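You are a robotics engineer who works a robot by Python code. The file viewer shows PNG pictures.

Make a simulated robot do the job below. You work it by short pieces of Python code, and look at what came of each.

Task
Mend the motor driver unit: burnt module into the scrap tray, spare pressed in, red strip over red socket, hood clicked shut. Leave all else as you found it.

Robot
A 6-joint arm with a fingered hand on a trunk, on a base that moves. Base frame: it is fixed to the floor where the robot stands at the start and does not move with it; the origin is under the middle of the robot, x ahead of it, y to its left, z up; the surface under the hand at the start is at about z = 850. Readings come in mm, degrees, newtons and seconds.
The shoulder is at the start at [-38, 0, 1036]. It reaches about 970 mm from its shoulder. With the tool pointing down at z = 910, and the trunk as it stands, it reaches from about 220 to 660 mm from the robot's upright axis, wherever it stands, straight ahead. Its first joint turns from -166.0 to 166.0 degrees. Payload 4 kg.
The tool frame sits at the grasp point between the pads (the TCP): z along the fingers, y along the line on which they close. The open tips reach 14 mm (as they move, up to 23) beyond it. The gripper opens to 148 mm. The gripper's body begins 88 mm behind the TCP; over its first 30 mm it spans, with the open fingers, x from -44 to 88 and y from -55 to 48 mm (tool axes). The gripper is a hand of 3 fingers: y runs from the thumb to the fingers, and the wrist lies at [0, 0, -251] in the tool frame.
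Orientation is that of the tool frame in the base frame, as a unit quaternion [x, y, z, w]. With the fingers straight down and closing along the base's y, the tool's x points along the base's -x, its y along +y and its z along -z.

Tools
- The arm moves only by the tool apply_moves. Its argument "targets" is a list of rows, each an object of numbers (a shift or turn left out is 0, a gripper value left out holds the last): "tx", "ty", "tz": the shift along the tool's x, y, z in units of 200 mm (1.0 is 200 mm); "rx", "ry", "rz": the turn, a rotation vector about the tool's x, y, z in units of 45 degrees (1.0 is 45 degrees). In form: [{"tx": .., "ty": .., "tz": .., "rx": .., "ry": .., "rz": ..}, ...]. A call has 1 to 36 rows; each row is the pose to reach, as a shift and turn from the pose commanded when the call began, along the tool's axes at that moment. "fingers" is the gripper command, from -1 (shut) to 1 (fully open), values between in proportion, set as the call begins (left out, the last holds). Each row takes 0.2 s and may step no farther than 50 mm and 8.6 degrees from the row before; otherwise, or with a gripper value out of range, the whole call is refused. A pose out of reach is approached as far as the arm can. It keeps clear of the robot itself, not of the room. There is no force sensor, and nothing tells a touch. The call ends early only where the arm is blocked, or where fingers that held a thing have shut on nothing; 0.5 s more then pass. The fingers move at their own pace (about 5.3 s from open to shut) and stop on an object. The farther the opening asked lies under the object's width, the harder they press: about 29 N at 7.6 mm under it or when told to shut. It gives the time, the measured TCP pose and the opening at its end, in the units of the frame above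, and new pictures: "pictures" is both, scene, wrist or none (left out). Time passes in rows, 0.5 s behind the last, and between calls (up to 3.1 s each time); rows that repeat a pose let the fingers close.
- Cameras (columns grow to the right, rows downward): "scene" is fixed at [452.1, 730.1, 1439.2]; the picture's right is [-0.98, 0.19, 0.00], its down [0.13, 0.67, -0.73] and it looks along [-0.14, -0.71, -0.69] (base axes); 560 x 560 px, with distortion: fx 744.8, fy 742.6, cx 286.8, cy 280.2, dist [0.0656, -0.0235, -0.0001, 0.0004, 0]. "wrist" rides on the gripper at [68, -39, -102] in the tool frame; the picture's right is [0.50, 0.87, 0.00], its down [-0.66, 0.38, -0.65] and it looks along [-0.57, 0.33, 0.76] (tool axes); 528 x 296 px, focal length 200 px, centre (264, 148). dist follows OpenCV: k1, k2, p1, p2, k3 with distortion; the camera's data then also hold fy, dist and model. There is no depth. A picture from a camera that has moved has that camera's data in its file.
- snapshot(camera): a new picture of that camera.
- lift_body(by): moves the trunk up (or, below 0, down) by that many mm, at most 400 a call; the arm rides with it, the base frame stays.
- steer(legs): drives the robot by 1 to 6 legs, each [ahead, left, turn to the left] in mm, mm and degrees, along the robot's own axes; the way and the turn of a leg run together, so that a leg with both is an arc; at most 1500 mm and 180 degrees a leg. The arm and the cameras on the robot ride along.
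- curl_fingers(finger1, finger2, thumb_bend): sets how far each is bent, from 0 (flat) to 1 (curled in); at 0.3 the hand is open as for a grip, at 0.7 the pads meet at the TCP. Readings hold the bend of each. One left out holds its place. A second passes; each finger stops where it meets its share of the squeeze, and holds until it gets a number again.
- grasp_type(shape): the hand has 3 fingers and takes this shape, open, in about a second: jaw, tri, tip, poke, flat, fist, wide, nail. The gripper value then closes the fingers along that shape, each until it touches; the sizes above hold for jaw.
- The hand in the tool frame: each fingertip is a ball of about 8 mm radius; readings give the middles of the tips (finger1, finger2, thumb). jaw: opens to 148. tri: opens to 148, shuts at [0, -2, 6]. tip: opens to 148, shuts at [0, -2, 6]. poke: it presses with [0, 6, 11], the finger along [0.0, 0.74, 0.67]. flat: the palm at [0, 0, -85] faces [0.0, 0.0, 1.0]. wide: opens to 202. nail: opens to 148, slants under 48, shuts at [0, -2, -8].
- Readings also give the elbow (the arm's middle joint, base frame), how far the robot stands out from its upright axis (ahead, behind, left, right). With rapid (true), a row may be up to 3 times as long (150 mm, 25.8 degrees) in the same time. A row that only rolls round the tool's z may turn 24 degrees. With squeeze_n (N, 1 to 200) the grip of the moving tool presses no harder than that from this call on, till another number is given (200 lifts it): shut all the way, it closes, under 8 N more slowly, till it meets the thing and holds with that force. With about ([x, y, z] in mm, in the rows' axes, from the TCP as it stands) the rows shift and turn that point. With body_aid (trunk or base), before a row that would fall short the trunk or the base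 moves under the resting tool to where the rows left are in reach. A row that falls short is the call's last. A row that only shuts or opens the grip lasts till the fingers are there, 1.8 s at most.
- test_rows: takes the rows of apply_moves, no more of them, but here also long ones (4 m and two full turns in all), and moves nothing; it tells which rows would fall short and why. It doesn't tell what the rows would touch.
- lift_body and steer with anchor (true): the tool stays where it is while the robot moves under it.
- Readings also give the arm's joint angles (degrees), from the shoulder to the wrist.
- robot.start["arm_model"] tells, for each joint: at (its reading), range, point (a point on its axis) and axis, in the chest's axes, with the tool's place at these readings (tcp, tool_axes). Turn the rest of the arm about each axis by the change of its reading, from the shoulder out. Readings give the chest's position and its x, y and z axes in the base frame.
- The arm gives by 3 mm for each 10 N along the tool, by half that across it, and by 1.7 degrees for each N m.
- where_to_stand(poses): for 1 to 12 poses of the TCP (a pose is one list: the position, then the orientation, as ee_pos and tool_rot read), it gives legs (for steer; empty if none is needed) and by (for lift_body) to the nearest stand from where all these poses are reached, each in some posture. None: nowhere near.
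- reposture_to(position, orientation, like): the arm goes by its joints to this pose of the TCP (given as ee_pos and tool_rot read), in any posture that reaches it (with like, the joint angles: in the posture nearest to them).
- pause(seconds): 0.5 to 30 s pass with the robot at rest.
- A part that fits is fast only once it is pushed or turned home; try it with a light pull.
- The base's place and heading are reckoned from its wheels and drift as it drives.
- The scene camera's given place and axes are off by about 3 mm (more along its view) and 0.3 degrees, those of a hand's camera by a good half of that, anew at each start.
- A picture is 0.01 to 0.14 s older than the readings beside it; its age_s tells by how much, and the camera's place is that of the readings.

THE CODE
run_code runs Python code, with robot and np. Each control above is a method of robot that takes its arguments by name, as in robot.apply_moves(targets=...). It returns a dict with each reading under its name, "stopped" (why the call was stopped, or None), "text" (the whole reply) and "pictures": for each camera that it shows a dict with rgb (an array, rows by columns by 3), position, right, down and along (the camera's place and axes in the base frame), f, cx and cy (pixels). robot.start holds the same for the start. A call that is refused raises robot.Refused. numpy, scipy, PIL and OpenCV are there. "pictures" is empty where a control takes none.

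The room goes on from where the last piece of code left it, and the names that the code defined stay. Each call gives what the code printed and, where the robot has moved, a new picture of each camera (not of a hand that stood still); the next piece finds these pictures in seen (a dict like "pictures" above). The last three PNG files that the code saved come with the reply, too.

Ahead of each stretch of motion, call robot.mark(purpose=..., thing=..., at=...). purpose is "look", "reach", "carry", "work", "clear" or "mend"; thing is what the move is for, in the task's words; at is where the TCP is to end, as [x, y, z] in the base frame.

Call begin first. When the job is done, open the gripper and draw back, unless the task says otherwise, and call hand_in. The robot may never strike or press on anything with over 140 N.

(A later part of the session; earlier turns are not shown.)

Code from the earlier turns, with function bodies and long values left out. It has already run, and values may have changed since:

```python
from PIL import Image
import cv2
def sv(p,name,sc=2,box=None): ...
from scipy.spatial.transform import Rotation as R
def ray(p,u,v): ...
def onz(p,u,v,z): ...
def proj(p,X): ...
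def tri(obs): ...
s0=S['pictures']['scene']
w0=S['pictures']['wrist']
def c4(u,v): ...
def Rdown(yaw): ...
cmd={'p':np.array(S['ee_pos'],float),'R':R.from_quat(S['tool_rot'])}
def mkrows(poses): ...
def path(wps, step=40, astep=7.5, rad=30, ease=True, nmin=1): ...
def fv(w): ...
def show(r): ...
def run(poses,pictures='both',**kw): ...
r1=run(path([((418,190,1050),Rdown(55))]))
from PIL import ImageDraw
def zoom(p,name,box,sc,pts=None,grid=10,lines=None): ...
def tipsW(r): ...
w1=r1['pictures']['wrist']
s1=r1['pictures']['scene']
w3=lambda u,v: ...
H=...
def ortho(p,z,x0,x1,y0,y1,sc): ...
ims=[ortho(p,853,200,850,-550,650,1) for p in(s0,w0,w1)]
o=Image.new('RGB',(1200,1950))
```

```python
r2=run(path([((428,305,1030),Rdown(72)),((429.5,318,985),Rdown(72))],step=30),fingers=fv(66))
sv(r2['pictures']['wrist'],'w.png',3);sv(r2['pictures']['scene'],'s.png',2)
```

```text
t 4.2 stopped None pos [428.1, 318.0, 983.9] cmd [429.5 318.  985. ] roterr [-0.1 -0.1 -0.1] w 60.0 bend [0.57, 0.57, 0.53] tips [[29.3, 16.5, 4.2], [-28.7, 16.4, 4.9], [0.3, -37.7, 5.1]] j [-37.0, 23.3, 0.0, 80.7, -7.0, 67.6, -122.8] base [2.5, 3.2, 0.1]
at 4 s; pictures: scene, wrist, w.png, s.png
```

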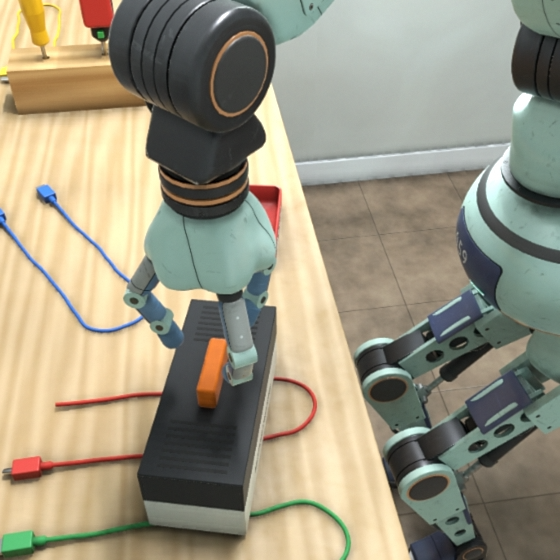

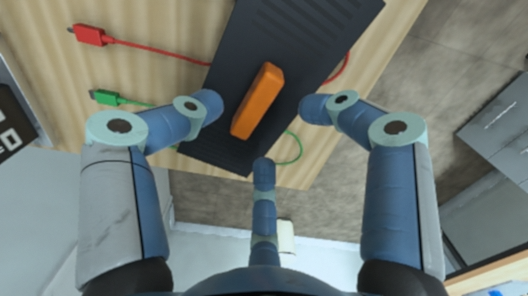

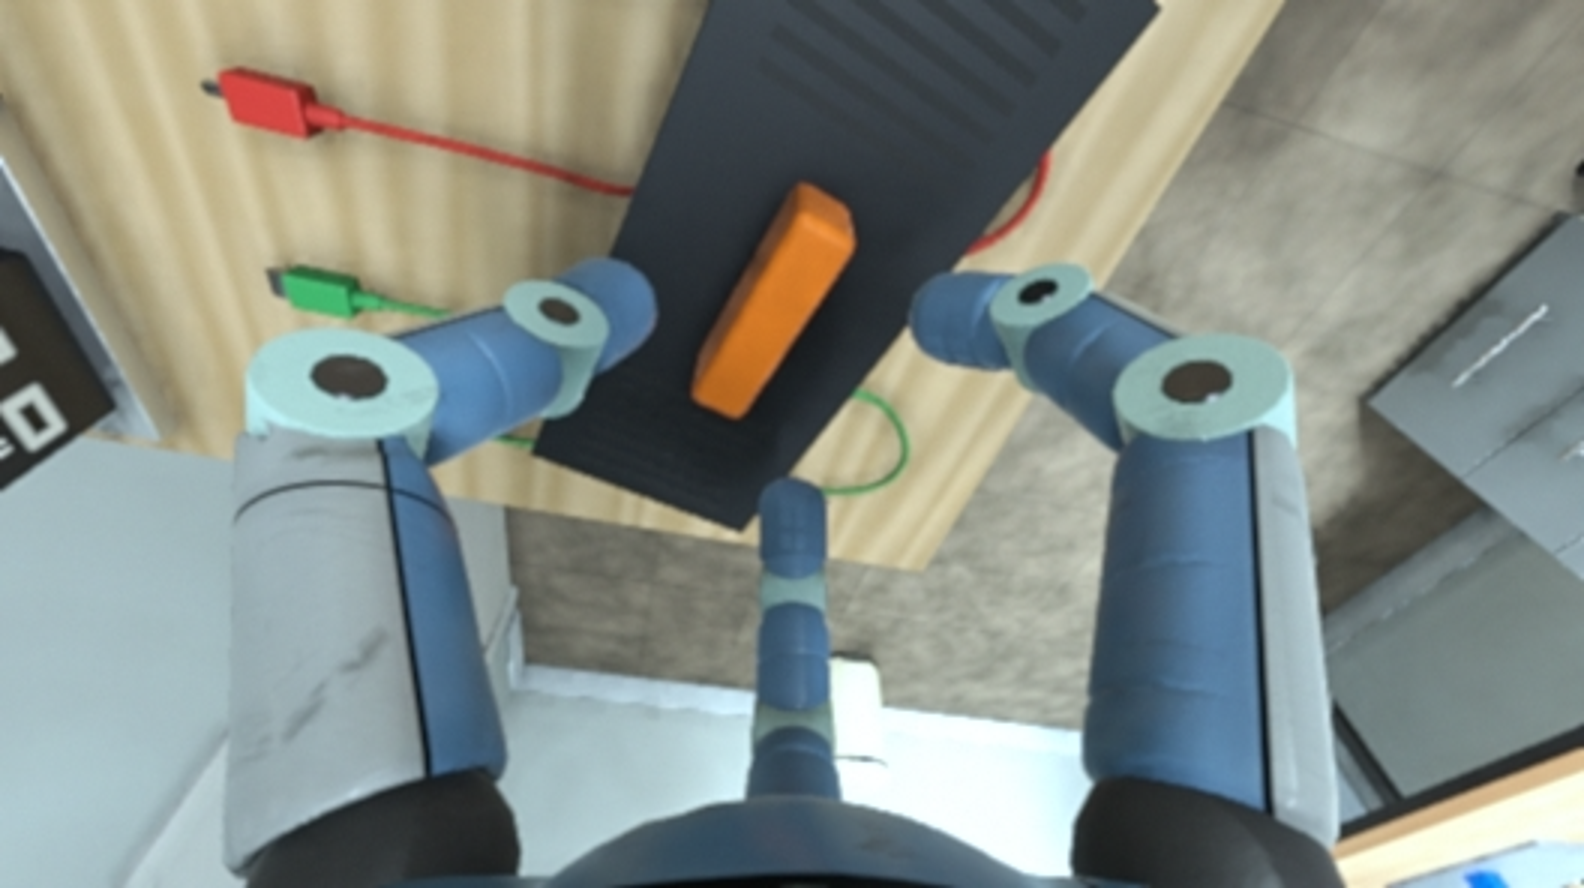

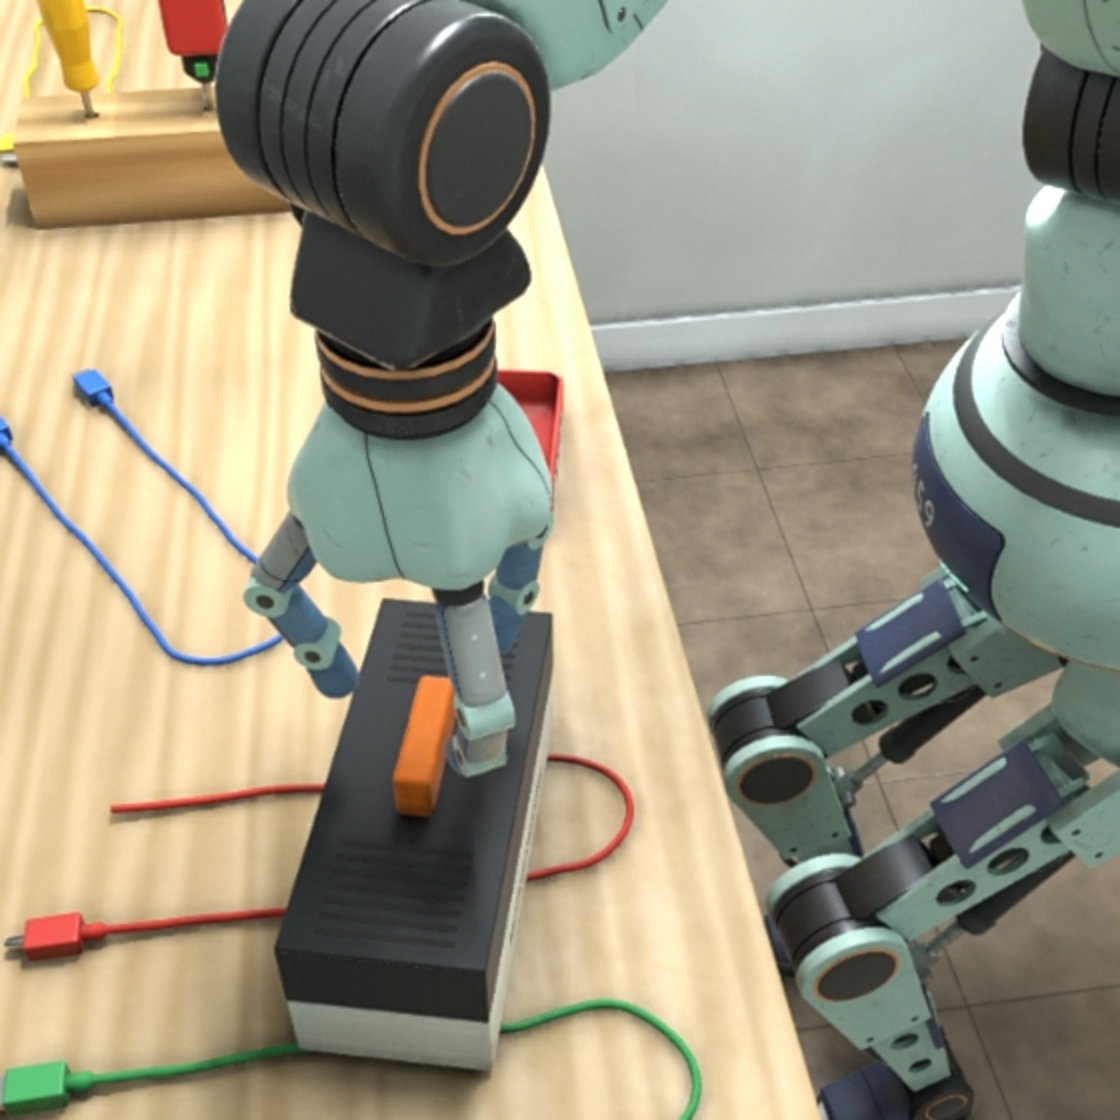

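```python
w2=r2['pictures']['wrist'];s2=r2['pictures']['scene']
print(tri([(w2,*w3(1161,7)),(w1,*w3(928,314))]))
print(tri([(w2,*w3(532,455)),(w1,*w3(681,570))]))
print(tri([(w2,*w3(532,455)),(s1,*c4(110,775))]))
print(tri([(w2,*w3(742,533)),(s1,*c4(531,822))]))
hs=[onz(w2,*w3(*q),956) for q in[(691,400),(741,421),(858,243),(804,211)]];print(hs,np.mean(hs,0))
print(tri([(w2,*w3(691,400)),(w1,*w3(752,539))]))
zoom(w2,'w.png',(160,0,400,200),5,tipsW(r2))
zoom(w1,'w1.png',(80,30,460,230),4,tipsW(r1))
```

```text
(array([367.2, 237.1, 934. ]), [0.4, 0.4])
(array([501.7, 390.6, 935.8]), [0.1, 0.1])
(array([504. , 394.1, 932.3]), [0.7, 0.7])
(array([426.2, 419.7, 931.9]), [0.1, 0.1])
[array([450.7, 341.1, 956. ]), array([436.4, 345.4, 956. ]), array([418.5, 289.9, 956. ]), array([431.8, 285.5, 956. ])] [434.3 315.5 956. ]
(array([450.7, 336.4, 961.8]), [0.4, 0.4])
at 4 s; pictures: w.png, w1.png
```

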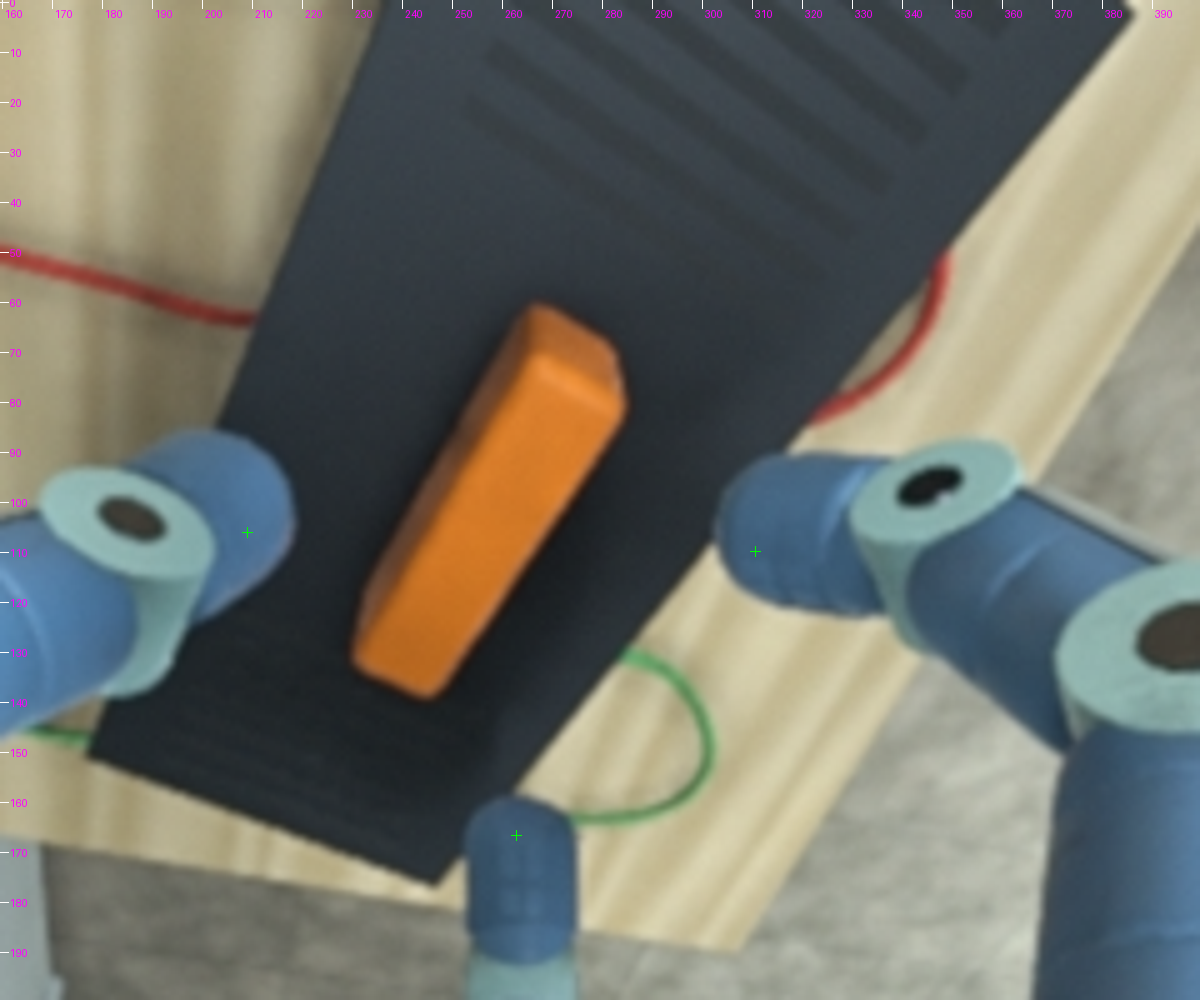

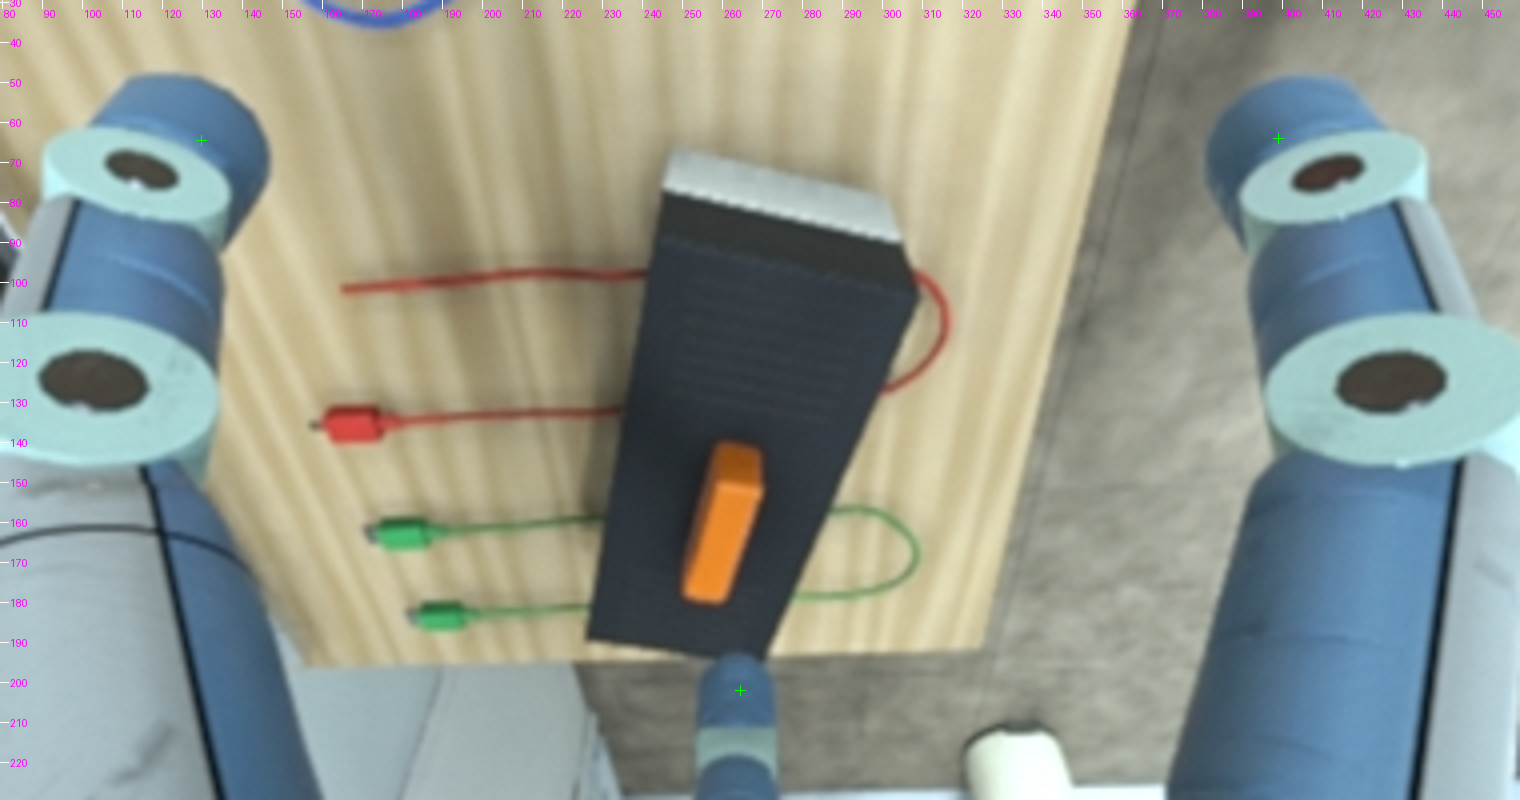

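```python
r3=run(path([((429.3,317.6,949.5),Rdown(72))],step=18),fingers=fv(48),pictures='none')
r3=run([(cmd['p'],cmd['R'])],fingers=-1)
sv(r3['pictures']['wrist'],'w.png',3);zoom(r3['pictures']['scene'],'s.png',(110,280,330,560),4)
```

```text
t 5.2 stopped None pos [428.9, 316.8, 949.8] cmd [429.3 317.6 949.5] roterr [-0.  -0.2 -0.1] w 48.1 bend [0.59, 0.59, 0.57] tips [[25.2, 13.7, 4.9], [-25.0, 14.0, 4.6], [-0.1, -31.6, 5.1]] j [-36.6, 25.2, 0.0, 83.7, -7.2, 62.8, -122.5] base [2.5, 3.2, 0.1]
t 8.1 stopped None pos [427.8, 318.3, 948.9] cmd [429.3 317.6 949.5] roterr [-0.1 -0.1 -0.1] w 18.0 bend [0.71, 0.71, 0.63] tips [[3.4, 5.8, 4.6], [-6.5, 6.5, 2.9], [0.4, -20.0, 4.1]] j [-36.6, 25.2, 0.0, 83.8, -7.2, 62.7, -122.5] base [2.5, 3.2, 0.1]
at 8 s; pictures: scene, wrist, w.png, s.png
```

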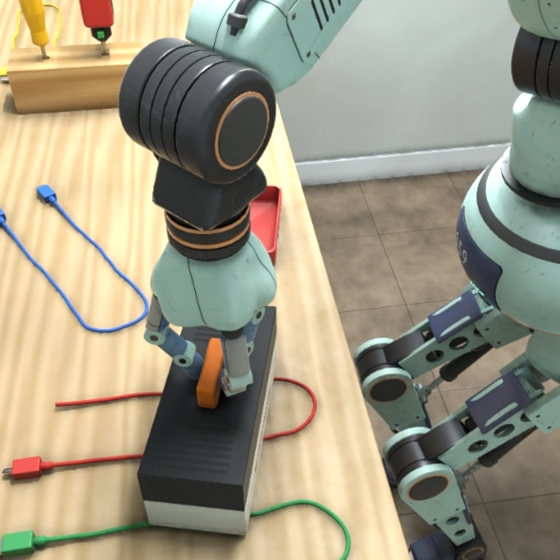

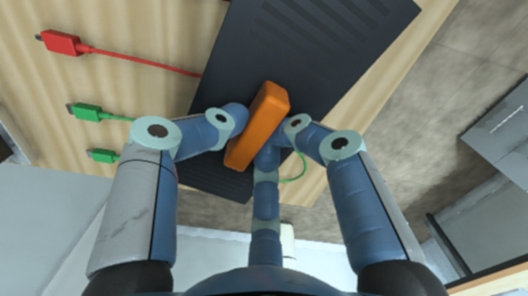

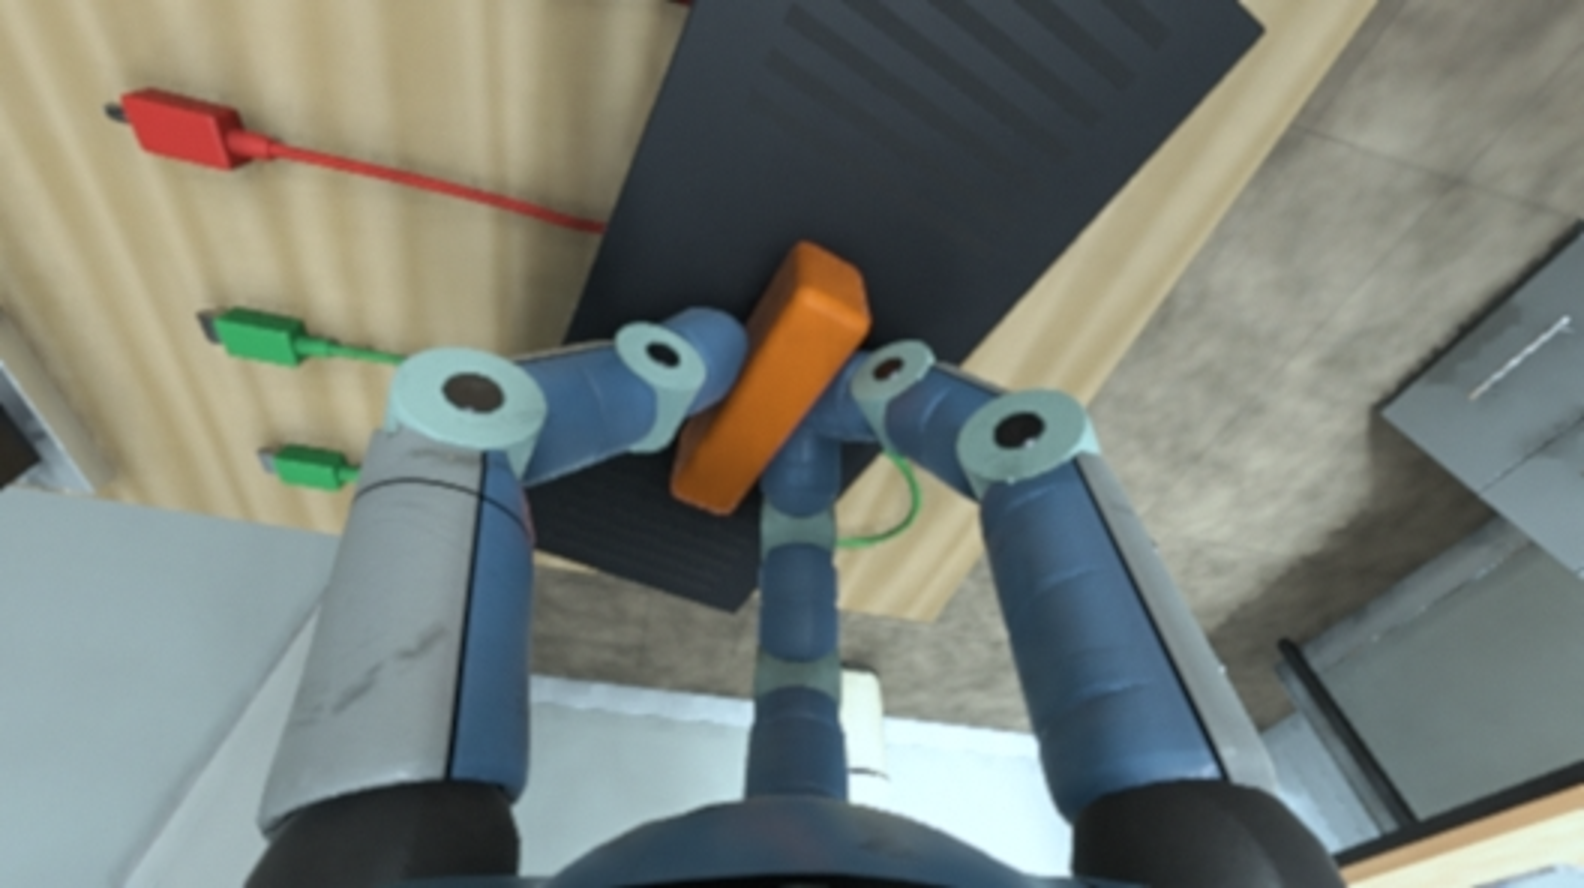

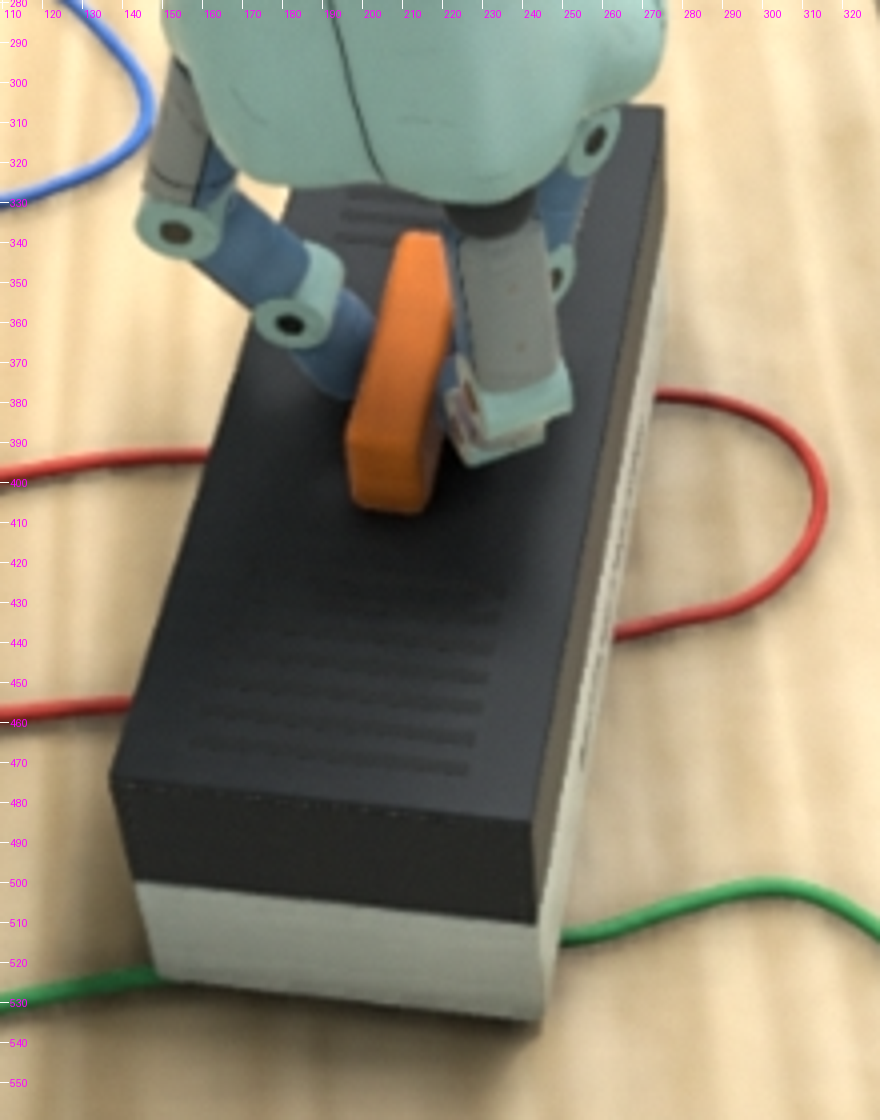

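```python
G_hood=r3
robot.mark(purpose="work",thing="hood",at=[429,318,972])
r4=run(path([((429.3,317.6,972),Rdown(72))],step=4.5))
sv(r4['pictures']['wrist'],'w.png',3);zoom(r4['pictures']['scene'],'s.png',(110,280,330,560),4)
```

```text
t 10.5 stopped None pos [429.4, 317.2, 971.1] cmd [429.3 317.6 972. ] roterr [-0.1 -0.1 -0.1] w 17.9 bend [0.72, 0.71, 0.63] tips [[3.4, 5.8, 4.6], [-7.7, 5.6, 2.6], [0.4, -20.0, 4.1]] j [-36.8, 24.0, 0.0, 81.8, -7.0, 65.8, -122.7] base [2.5, 3.2, 0.1]
at 11 s; pictures: scene, wrist, w.png, s.png
```

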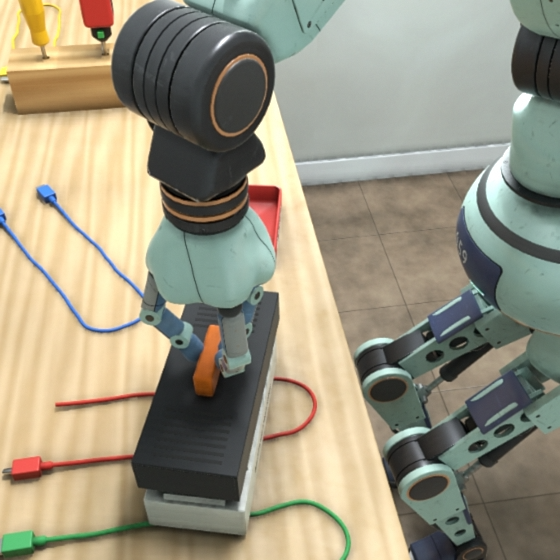

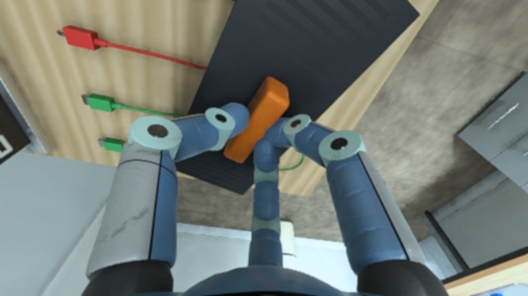

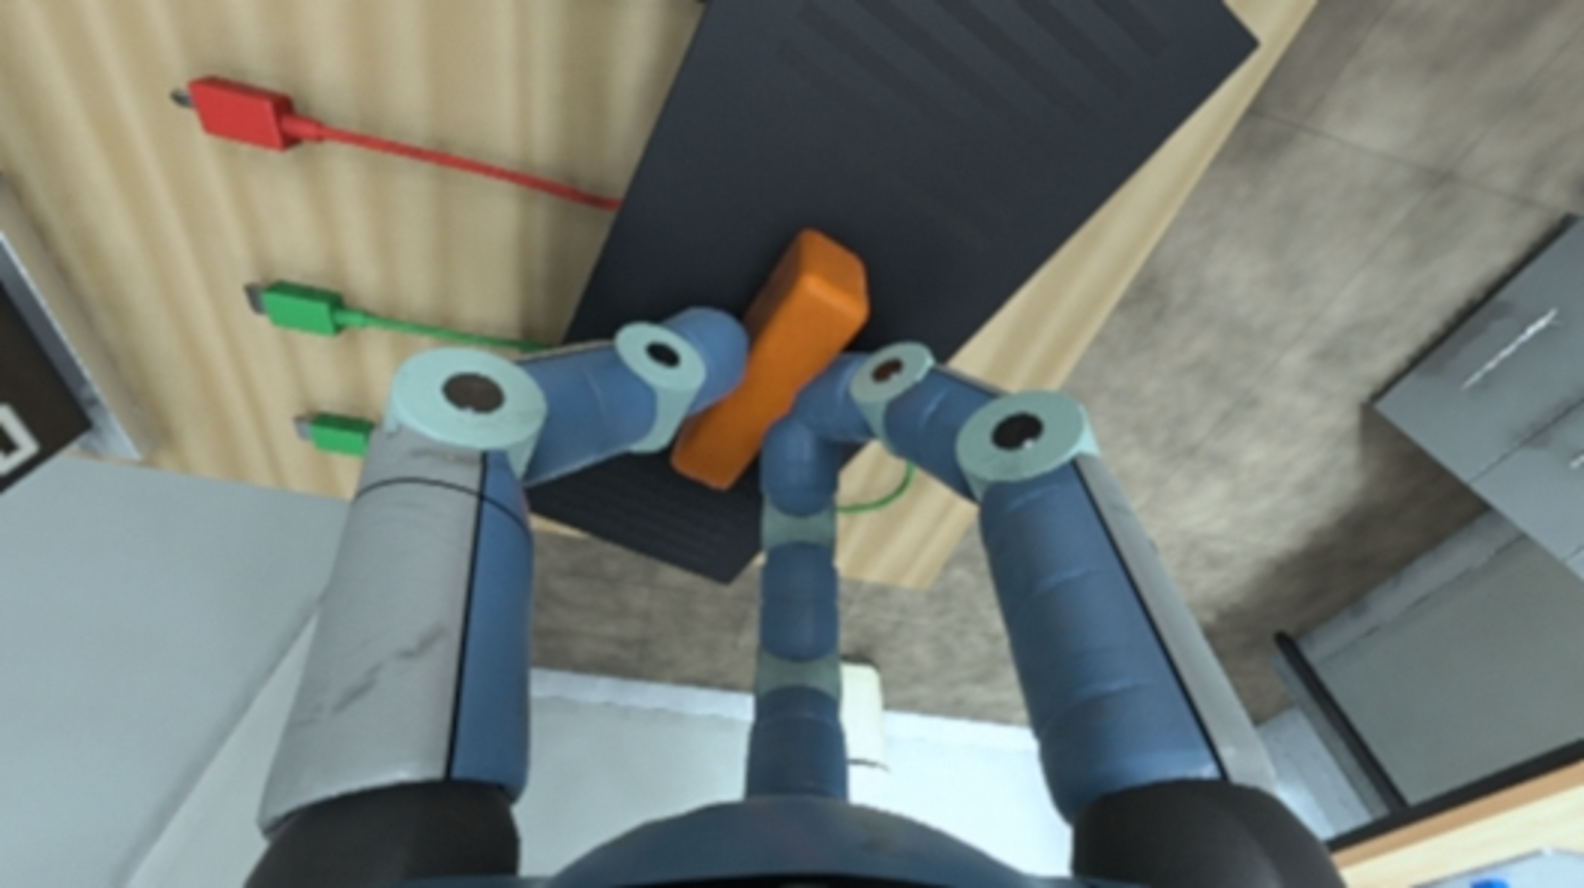

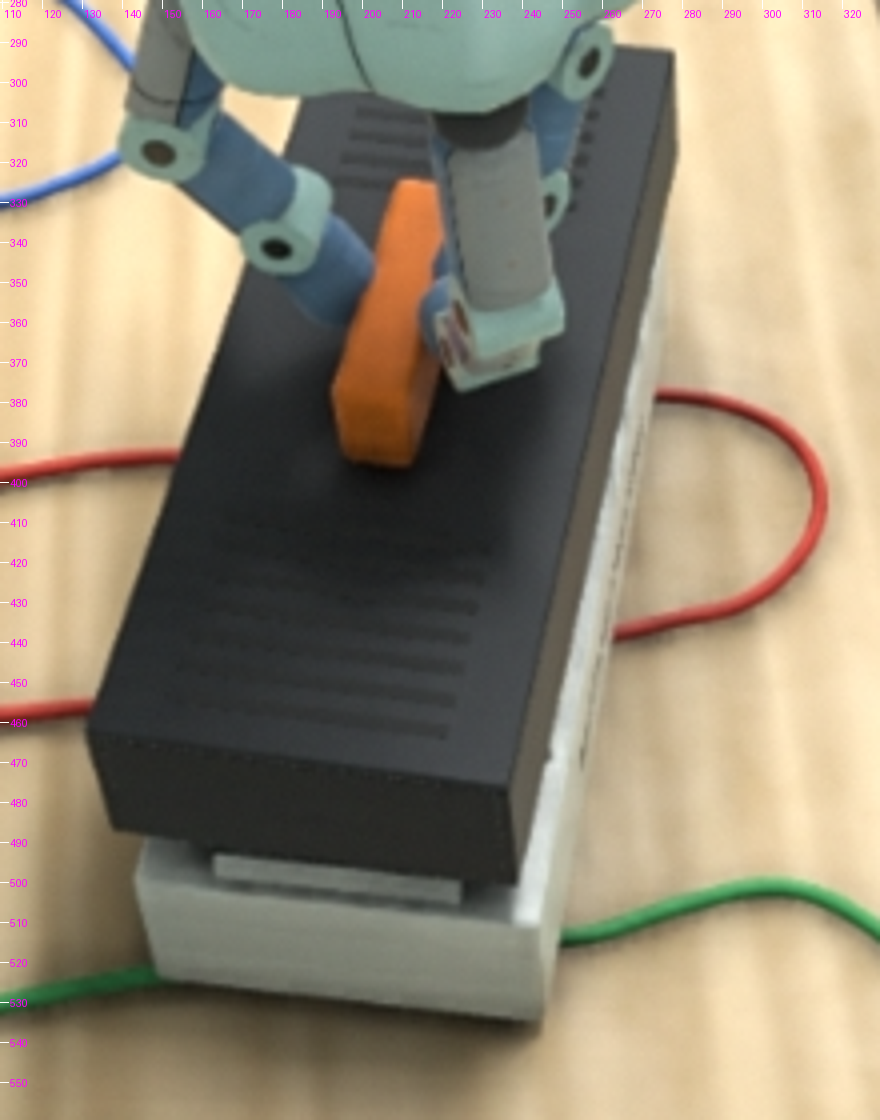

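```python
from scipy.optimize import least_squares
def fitpose(obs,c0,yaw0,fix=None):
    def f(x):
        Rr=R.from_euler('z',yaw0,degrees=True)*R.from_rotvec(np.radians(x[3:]))
        return np.concatenate([(proj(p,x[:3]+Rr.apply(m))[0]-np.array(uv)) for p,m,uv in obs])
    s=least_squares(f,np.r_[c0,0,0,0]);return s.x,np.abs(s.fun).max()
# hood frame: x across (far side +), y along (left +), origin top centre
a,b=41,97
wa=r3['pictures']['wrist'];sa=r3['pictures']['scene'];wb=r4['pictures']['wrist'];sb=r4['pictures']['scene']
print(fitpose([(sa,(a,b,0),c4(110,775)),(sa,(-a,b,0),c4(531,822)),(sa,(-a,-b,0),c4(665,106)),(wa,(-a,-b,0),w3(1266,30)),(wa,(-a,b,0),w3(735,614)),(sa,(a,b,-40),c4(135,882)),(sa,(-a,b,-40),c4(536,925))],(435,315,933),-18))
print(fitpose([(sb,(a,b,0),c4(86,731)),(sb,(-a,b,0),c4(510,787)),(sb,(-a,-b,0),c4(675,50)),(wb,(-a,-b,0),w3(1260,44)),(wb,(-a,b,0),w3(728,584)),(sb,(a,b,-40),c4(113,829)),(sb,(-a,b,-40),c4(517,886))],(435,315,933),-18))
q=robot.snapshot(camera='wrist');zoom(q['pictures']['wrist'],'w.png',(190,60,340,200),7);zoom(wb,'w1.png',(190,60,340,200),7);print(q['text'])
```

```text
(array([435.4, 316.2, 933.9,   0.2,  -1.1,  -0.1]), np.float64(1.97157030310359))
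(array([435.7, 315.6, 949.9,  -2.4,  -1.6,  -1.9]), np.float64(2.3752582688850907))
taken
at 11 s; pictures: w.png, w1.png
```

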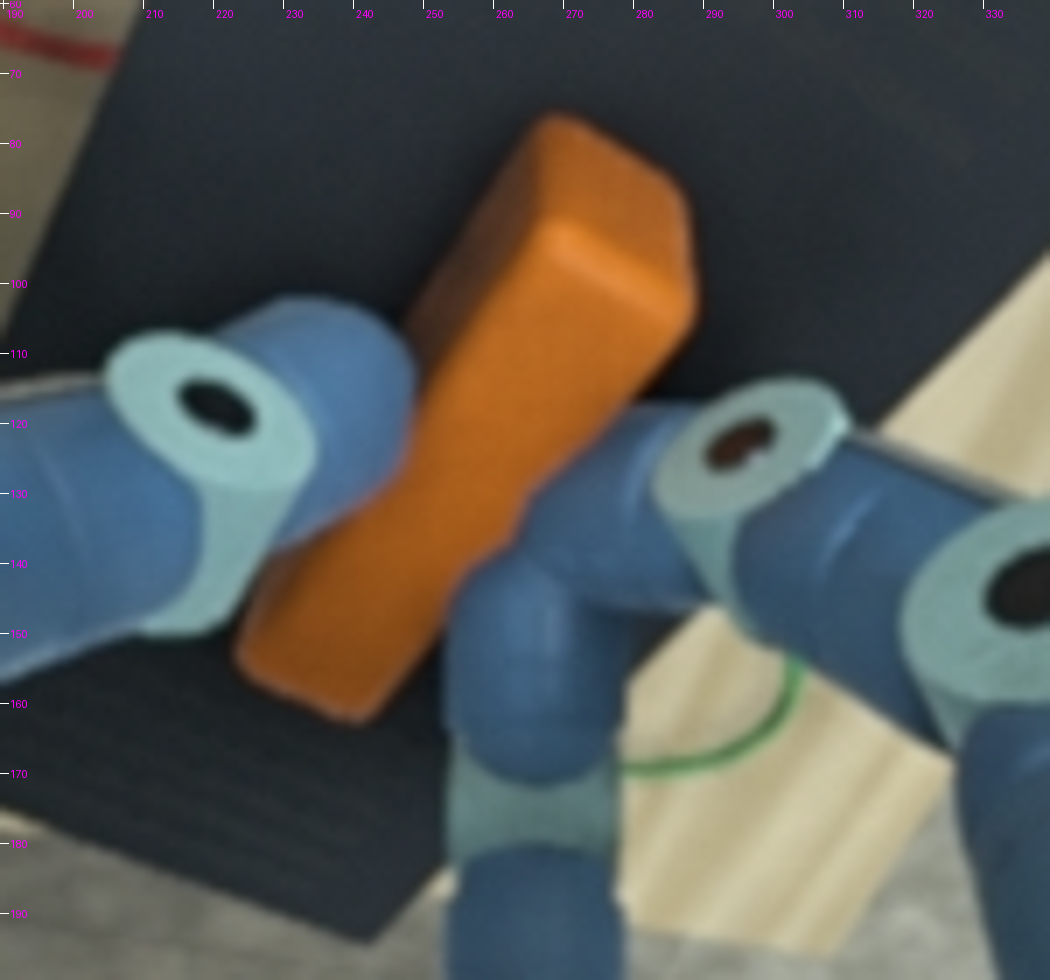

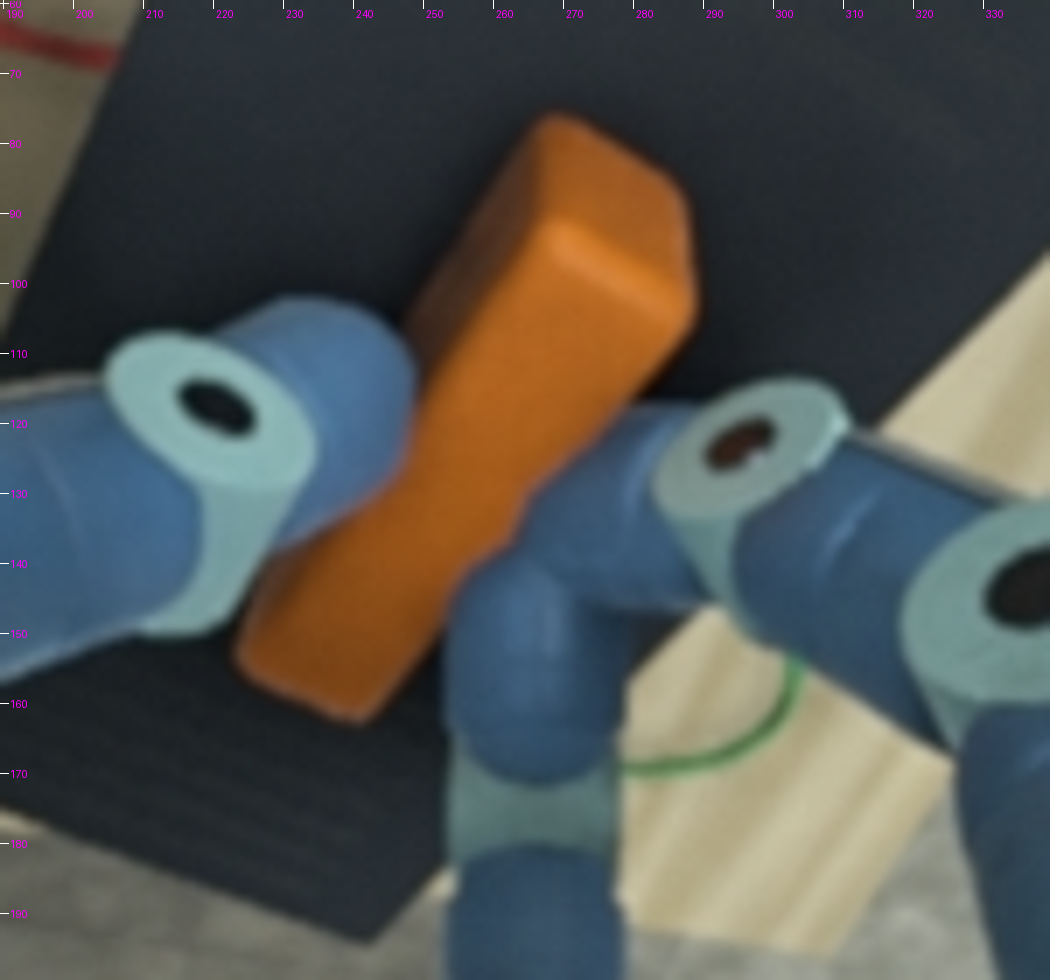

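```python
robot.mark(purpose="carry",thing="hood",at=[450,-200,916])
r5=run(path([((429.3,317.6,1008),Rdown(72))],step=12))
zoom(r5['pictures']['wrist'],'w.png',(190,60,340,200),7);zoom(r5['pictures']['scene'],'s.png',(110,250,330,560),4)
```

```text
t 11.7 stopped None pos [429.6, 317.3, 1008.9] cmd [ 429.3  317.6 1008. ] roterr [-0.  -0.2 -0.1] w 17.9 bend [0.72, 0.71, 0.63] tips [[3.4, 5.8, 4.6], [-7.7, 5.6, 2.6], [0.4, -20.0, 4.1]] j [-37.2, 22.3, 0.0, 78.5, -6.8, 70.8, -123.0] base [2.5, 3.2, 0.1]
at 12 s; pictures: scene, wrist, w.png, s.png
```

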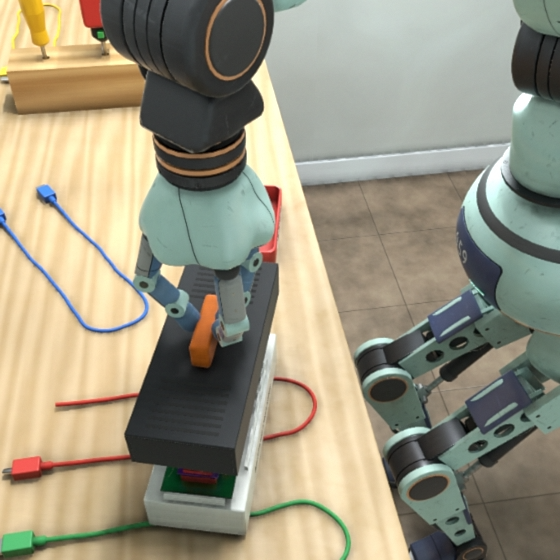

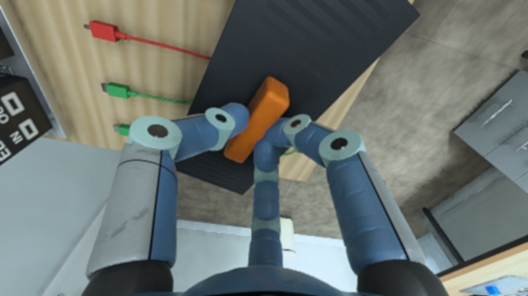

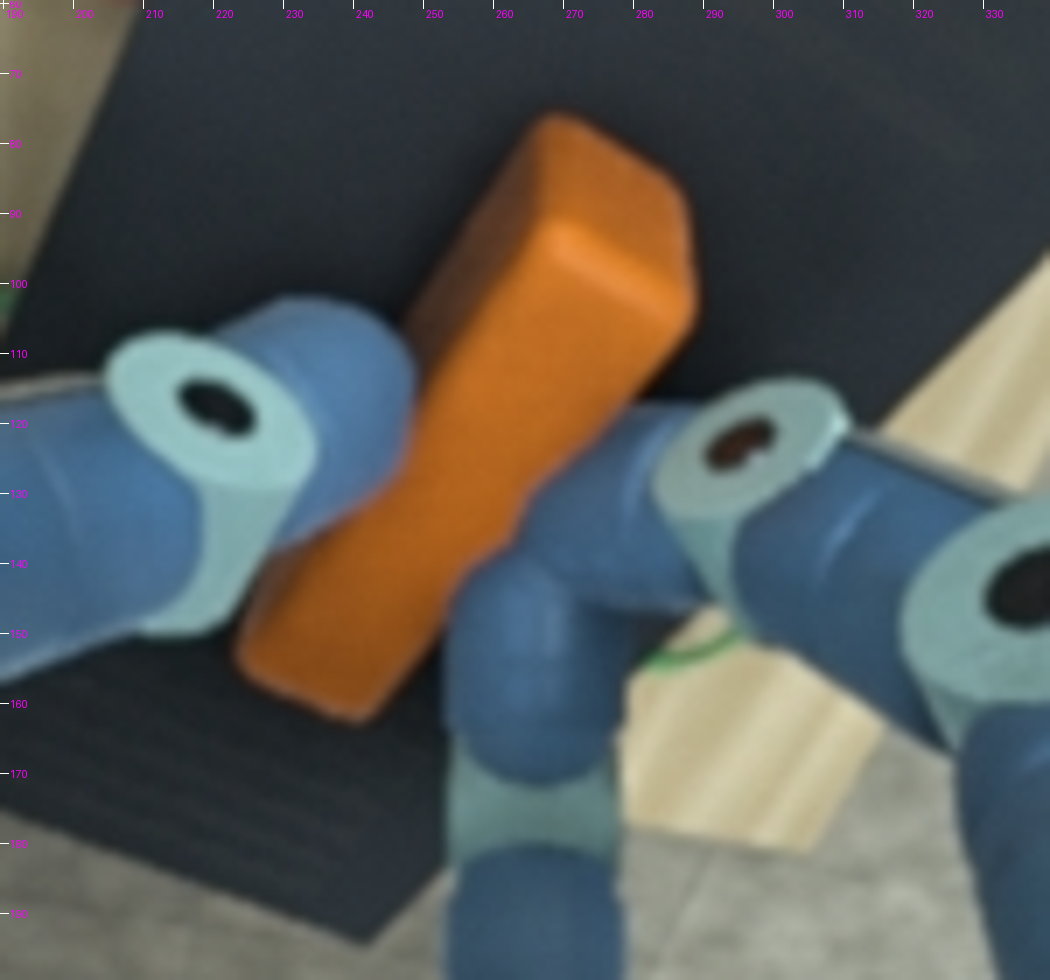

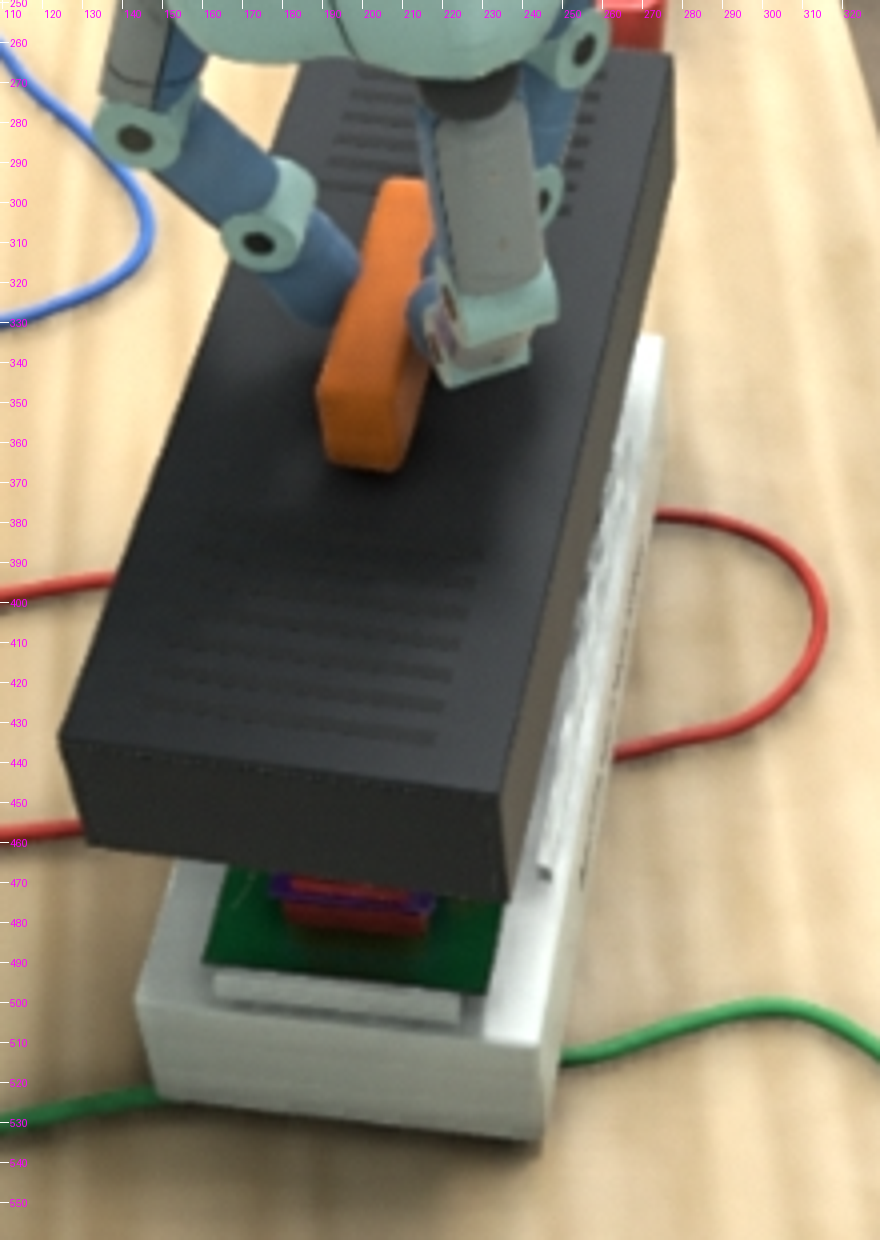

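```python
r6=run(path([((470,90,1008),Rdown(45)),((450,-198,975),Rdown(2)),((450,-198,926),Rdown(2))],step=30,astep=6,rad=45))
sv(r6['pictures']['wrist'],'w.png',3);zoom(r6['pictures']['scene'],'s.png',(130,300,290,550),6);zoom(r6['pictures']['scene'],'s1.png',(50,30,290,200),5)
```

```text
t 16.1 stopped None pos [451.4, -197.5, 924.4] cmd [ 450. -198.  926.] roterr [-0.2  0.1  0.2] w 17.9 bend [0.72, 0.71, 0.63] tips [[2.0, 6.1, 3.6], [-7.7, 5.6, 2.6], [0.4, -20.0, 4.1]] j [23.3, 20.5, 0.0, 94.4, 4.7, 55.6, -117.8] base [2.5, 3.2, 0.1]
at 16 s; pictures: scene, wrist, w.png, s.png, s1.png
```

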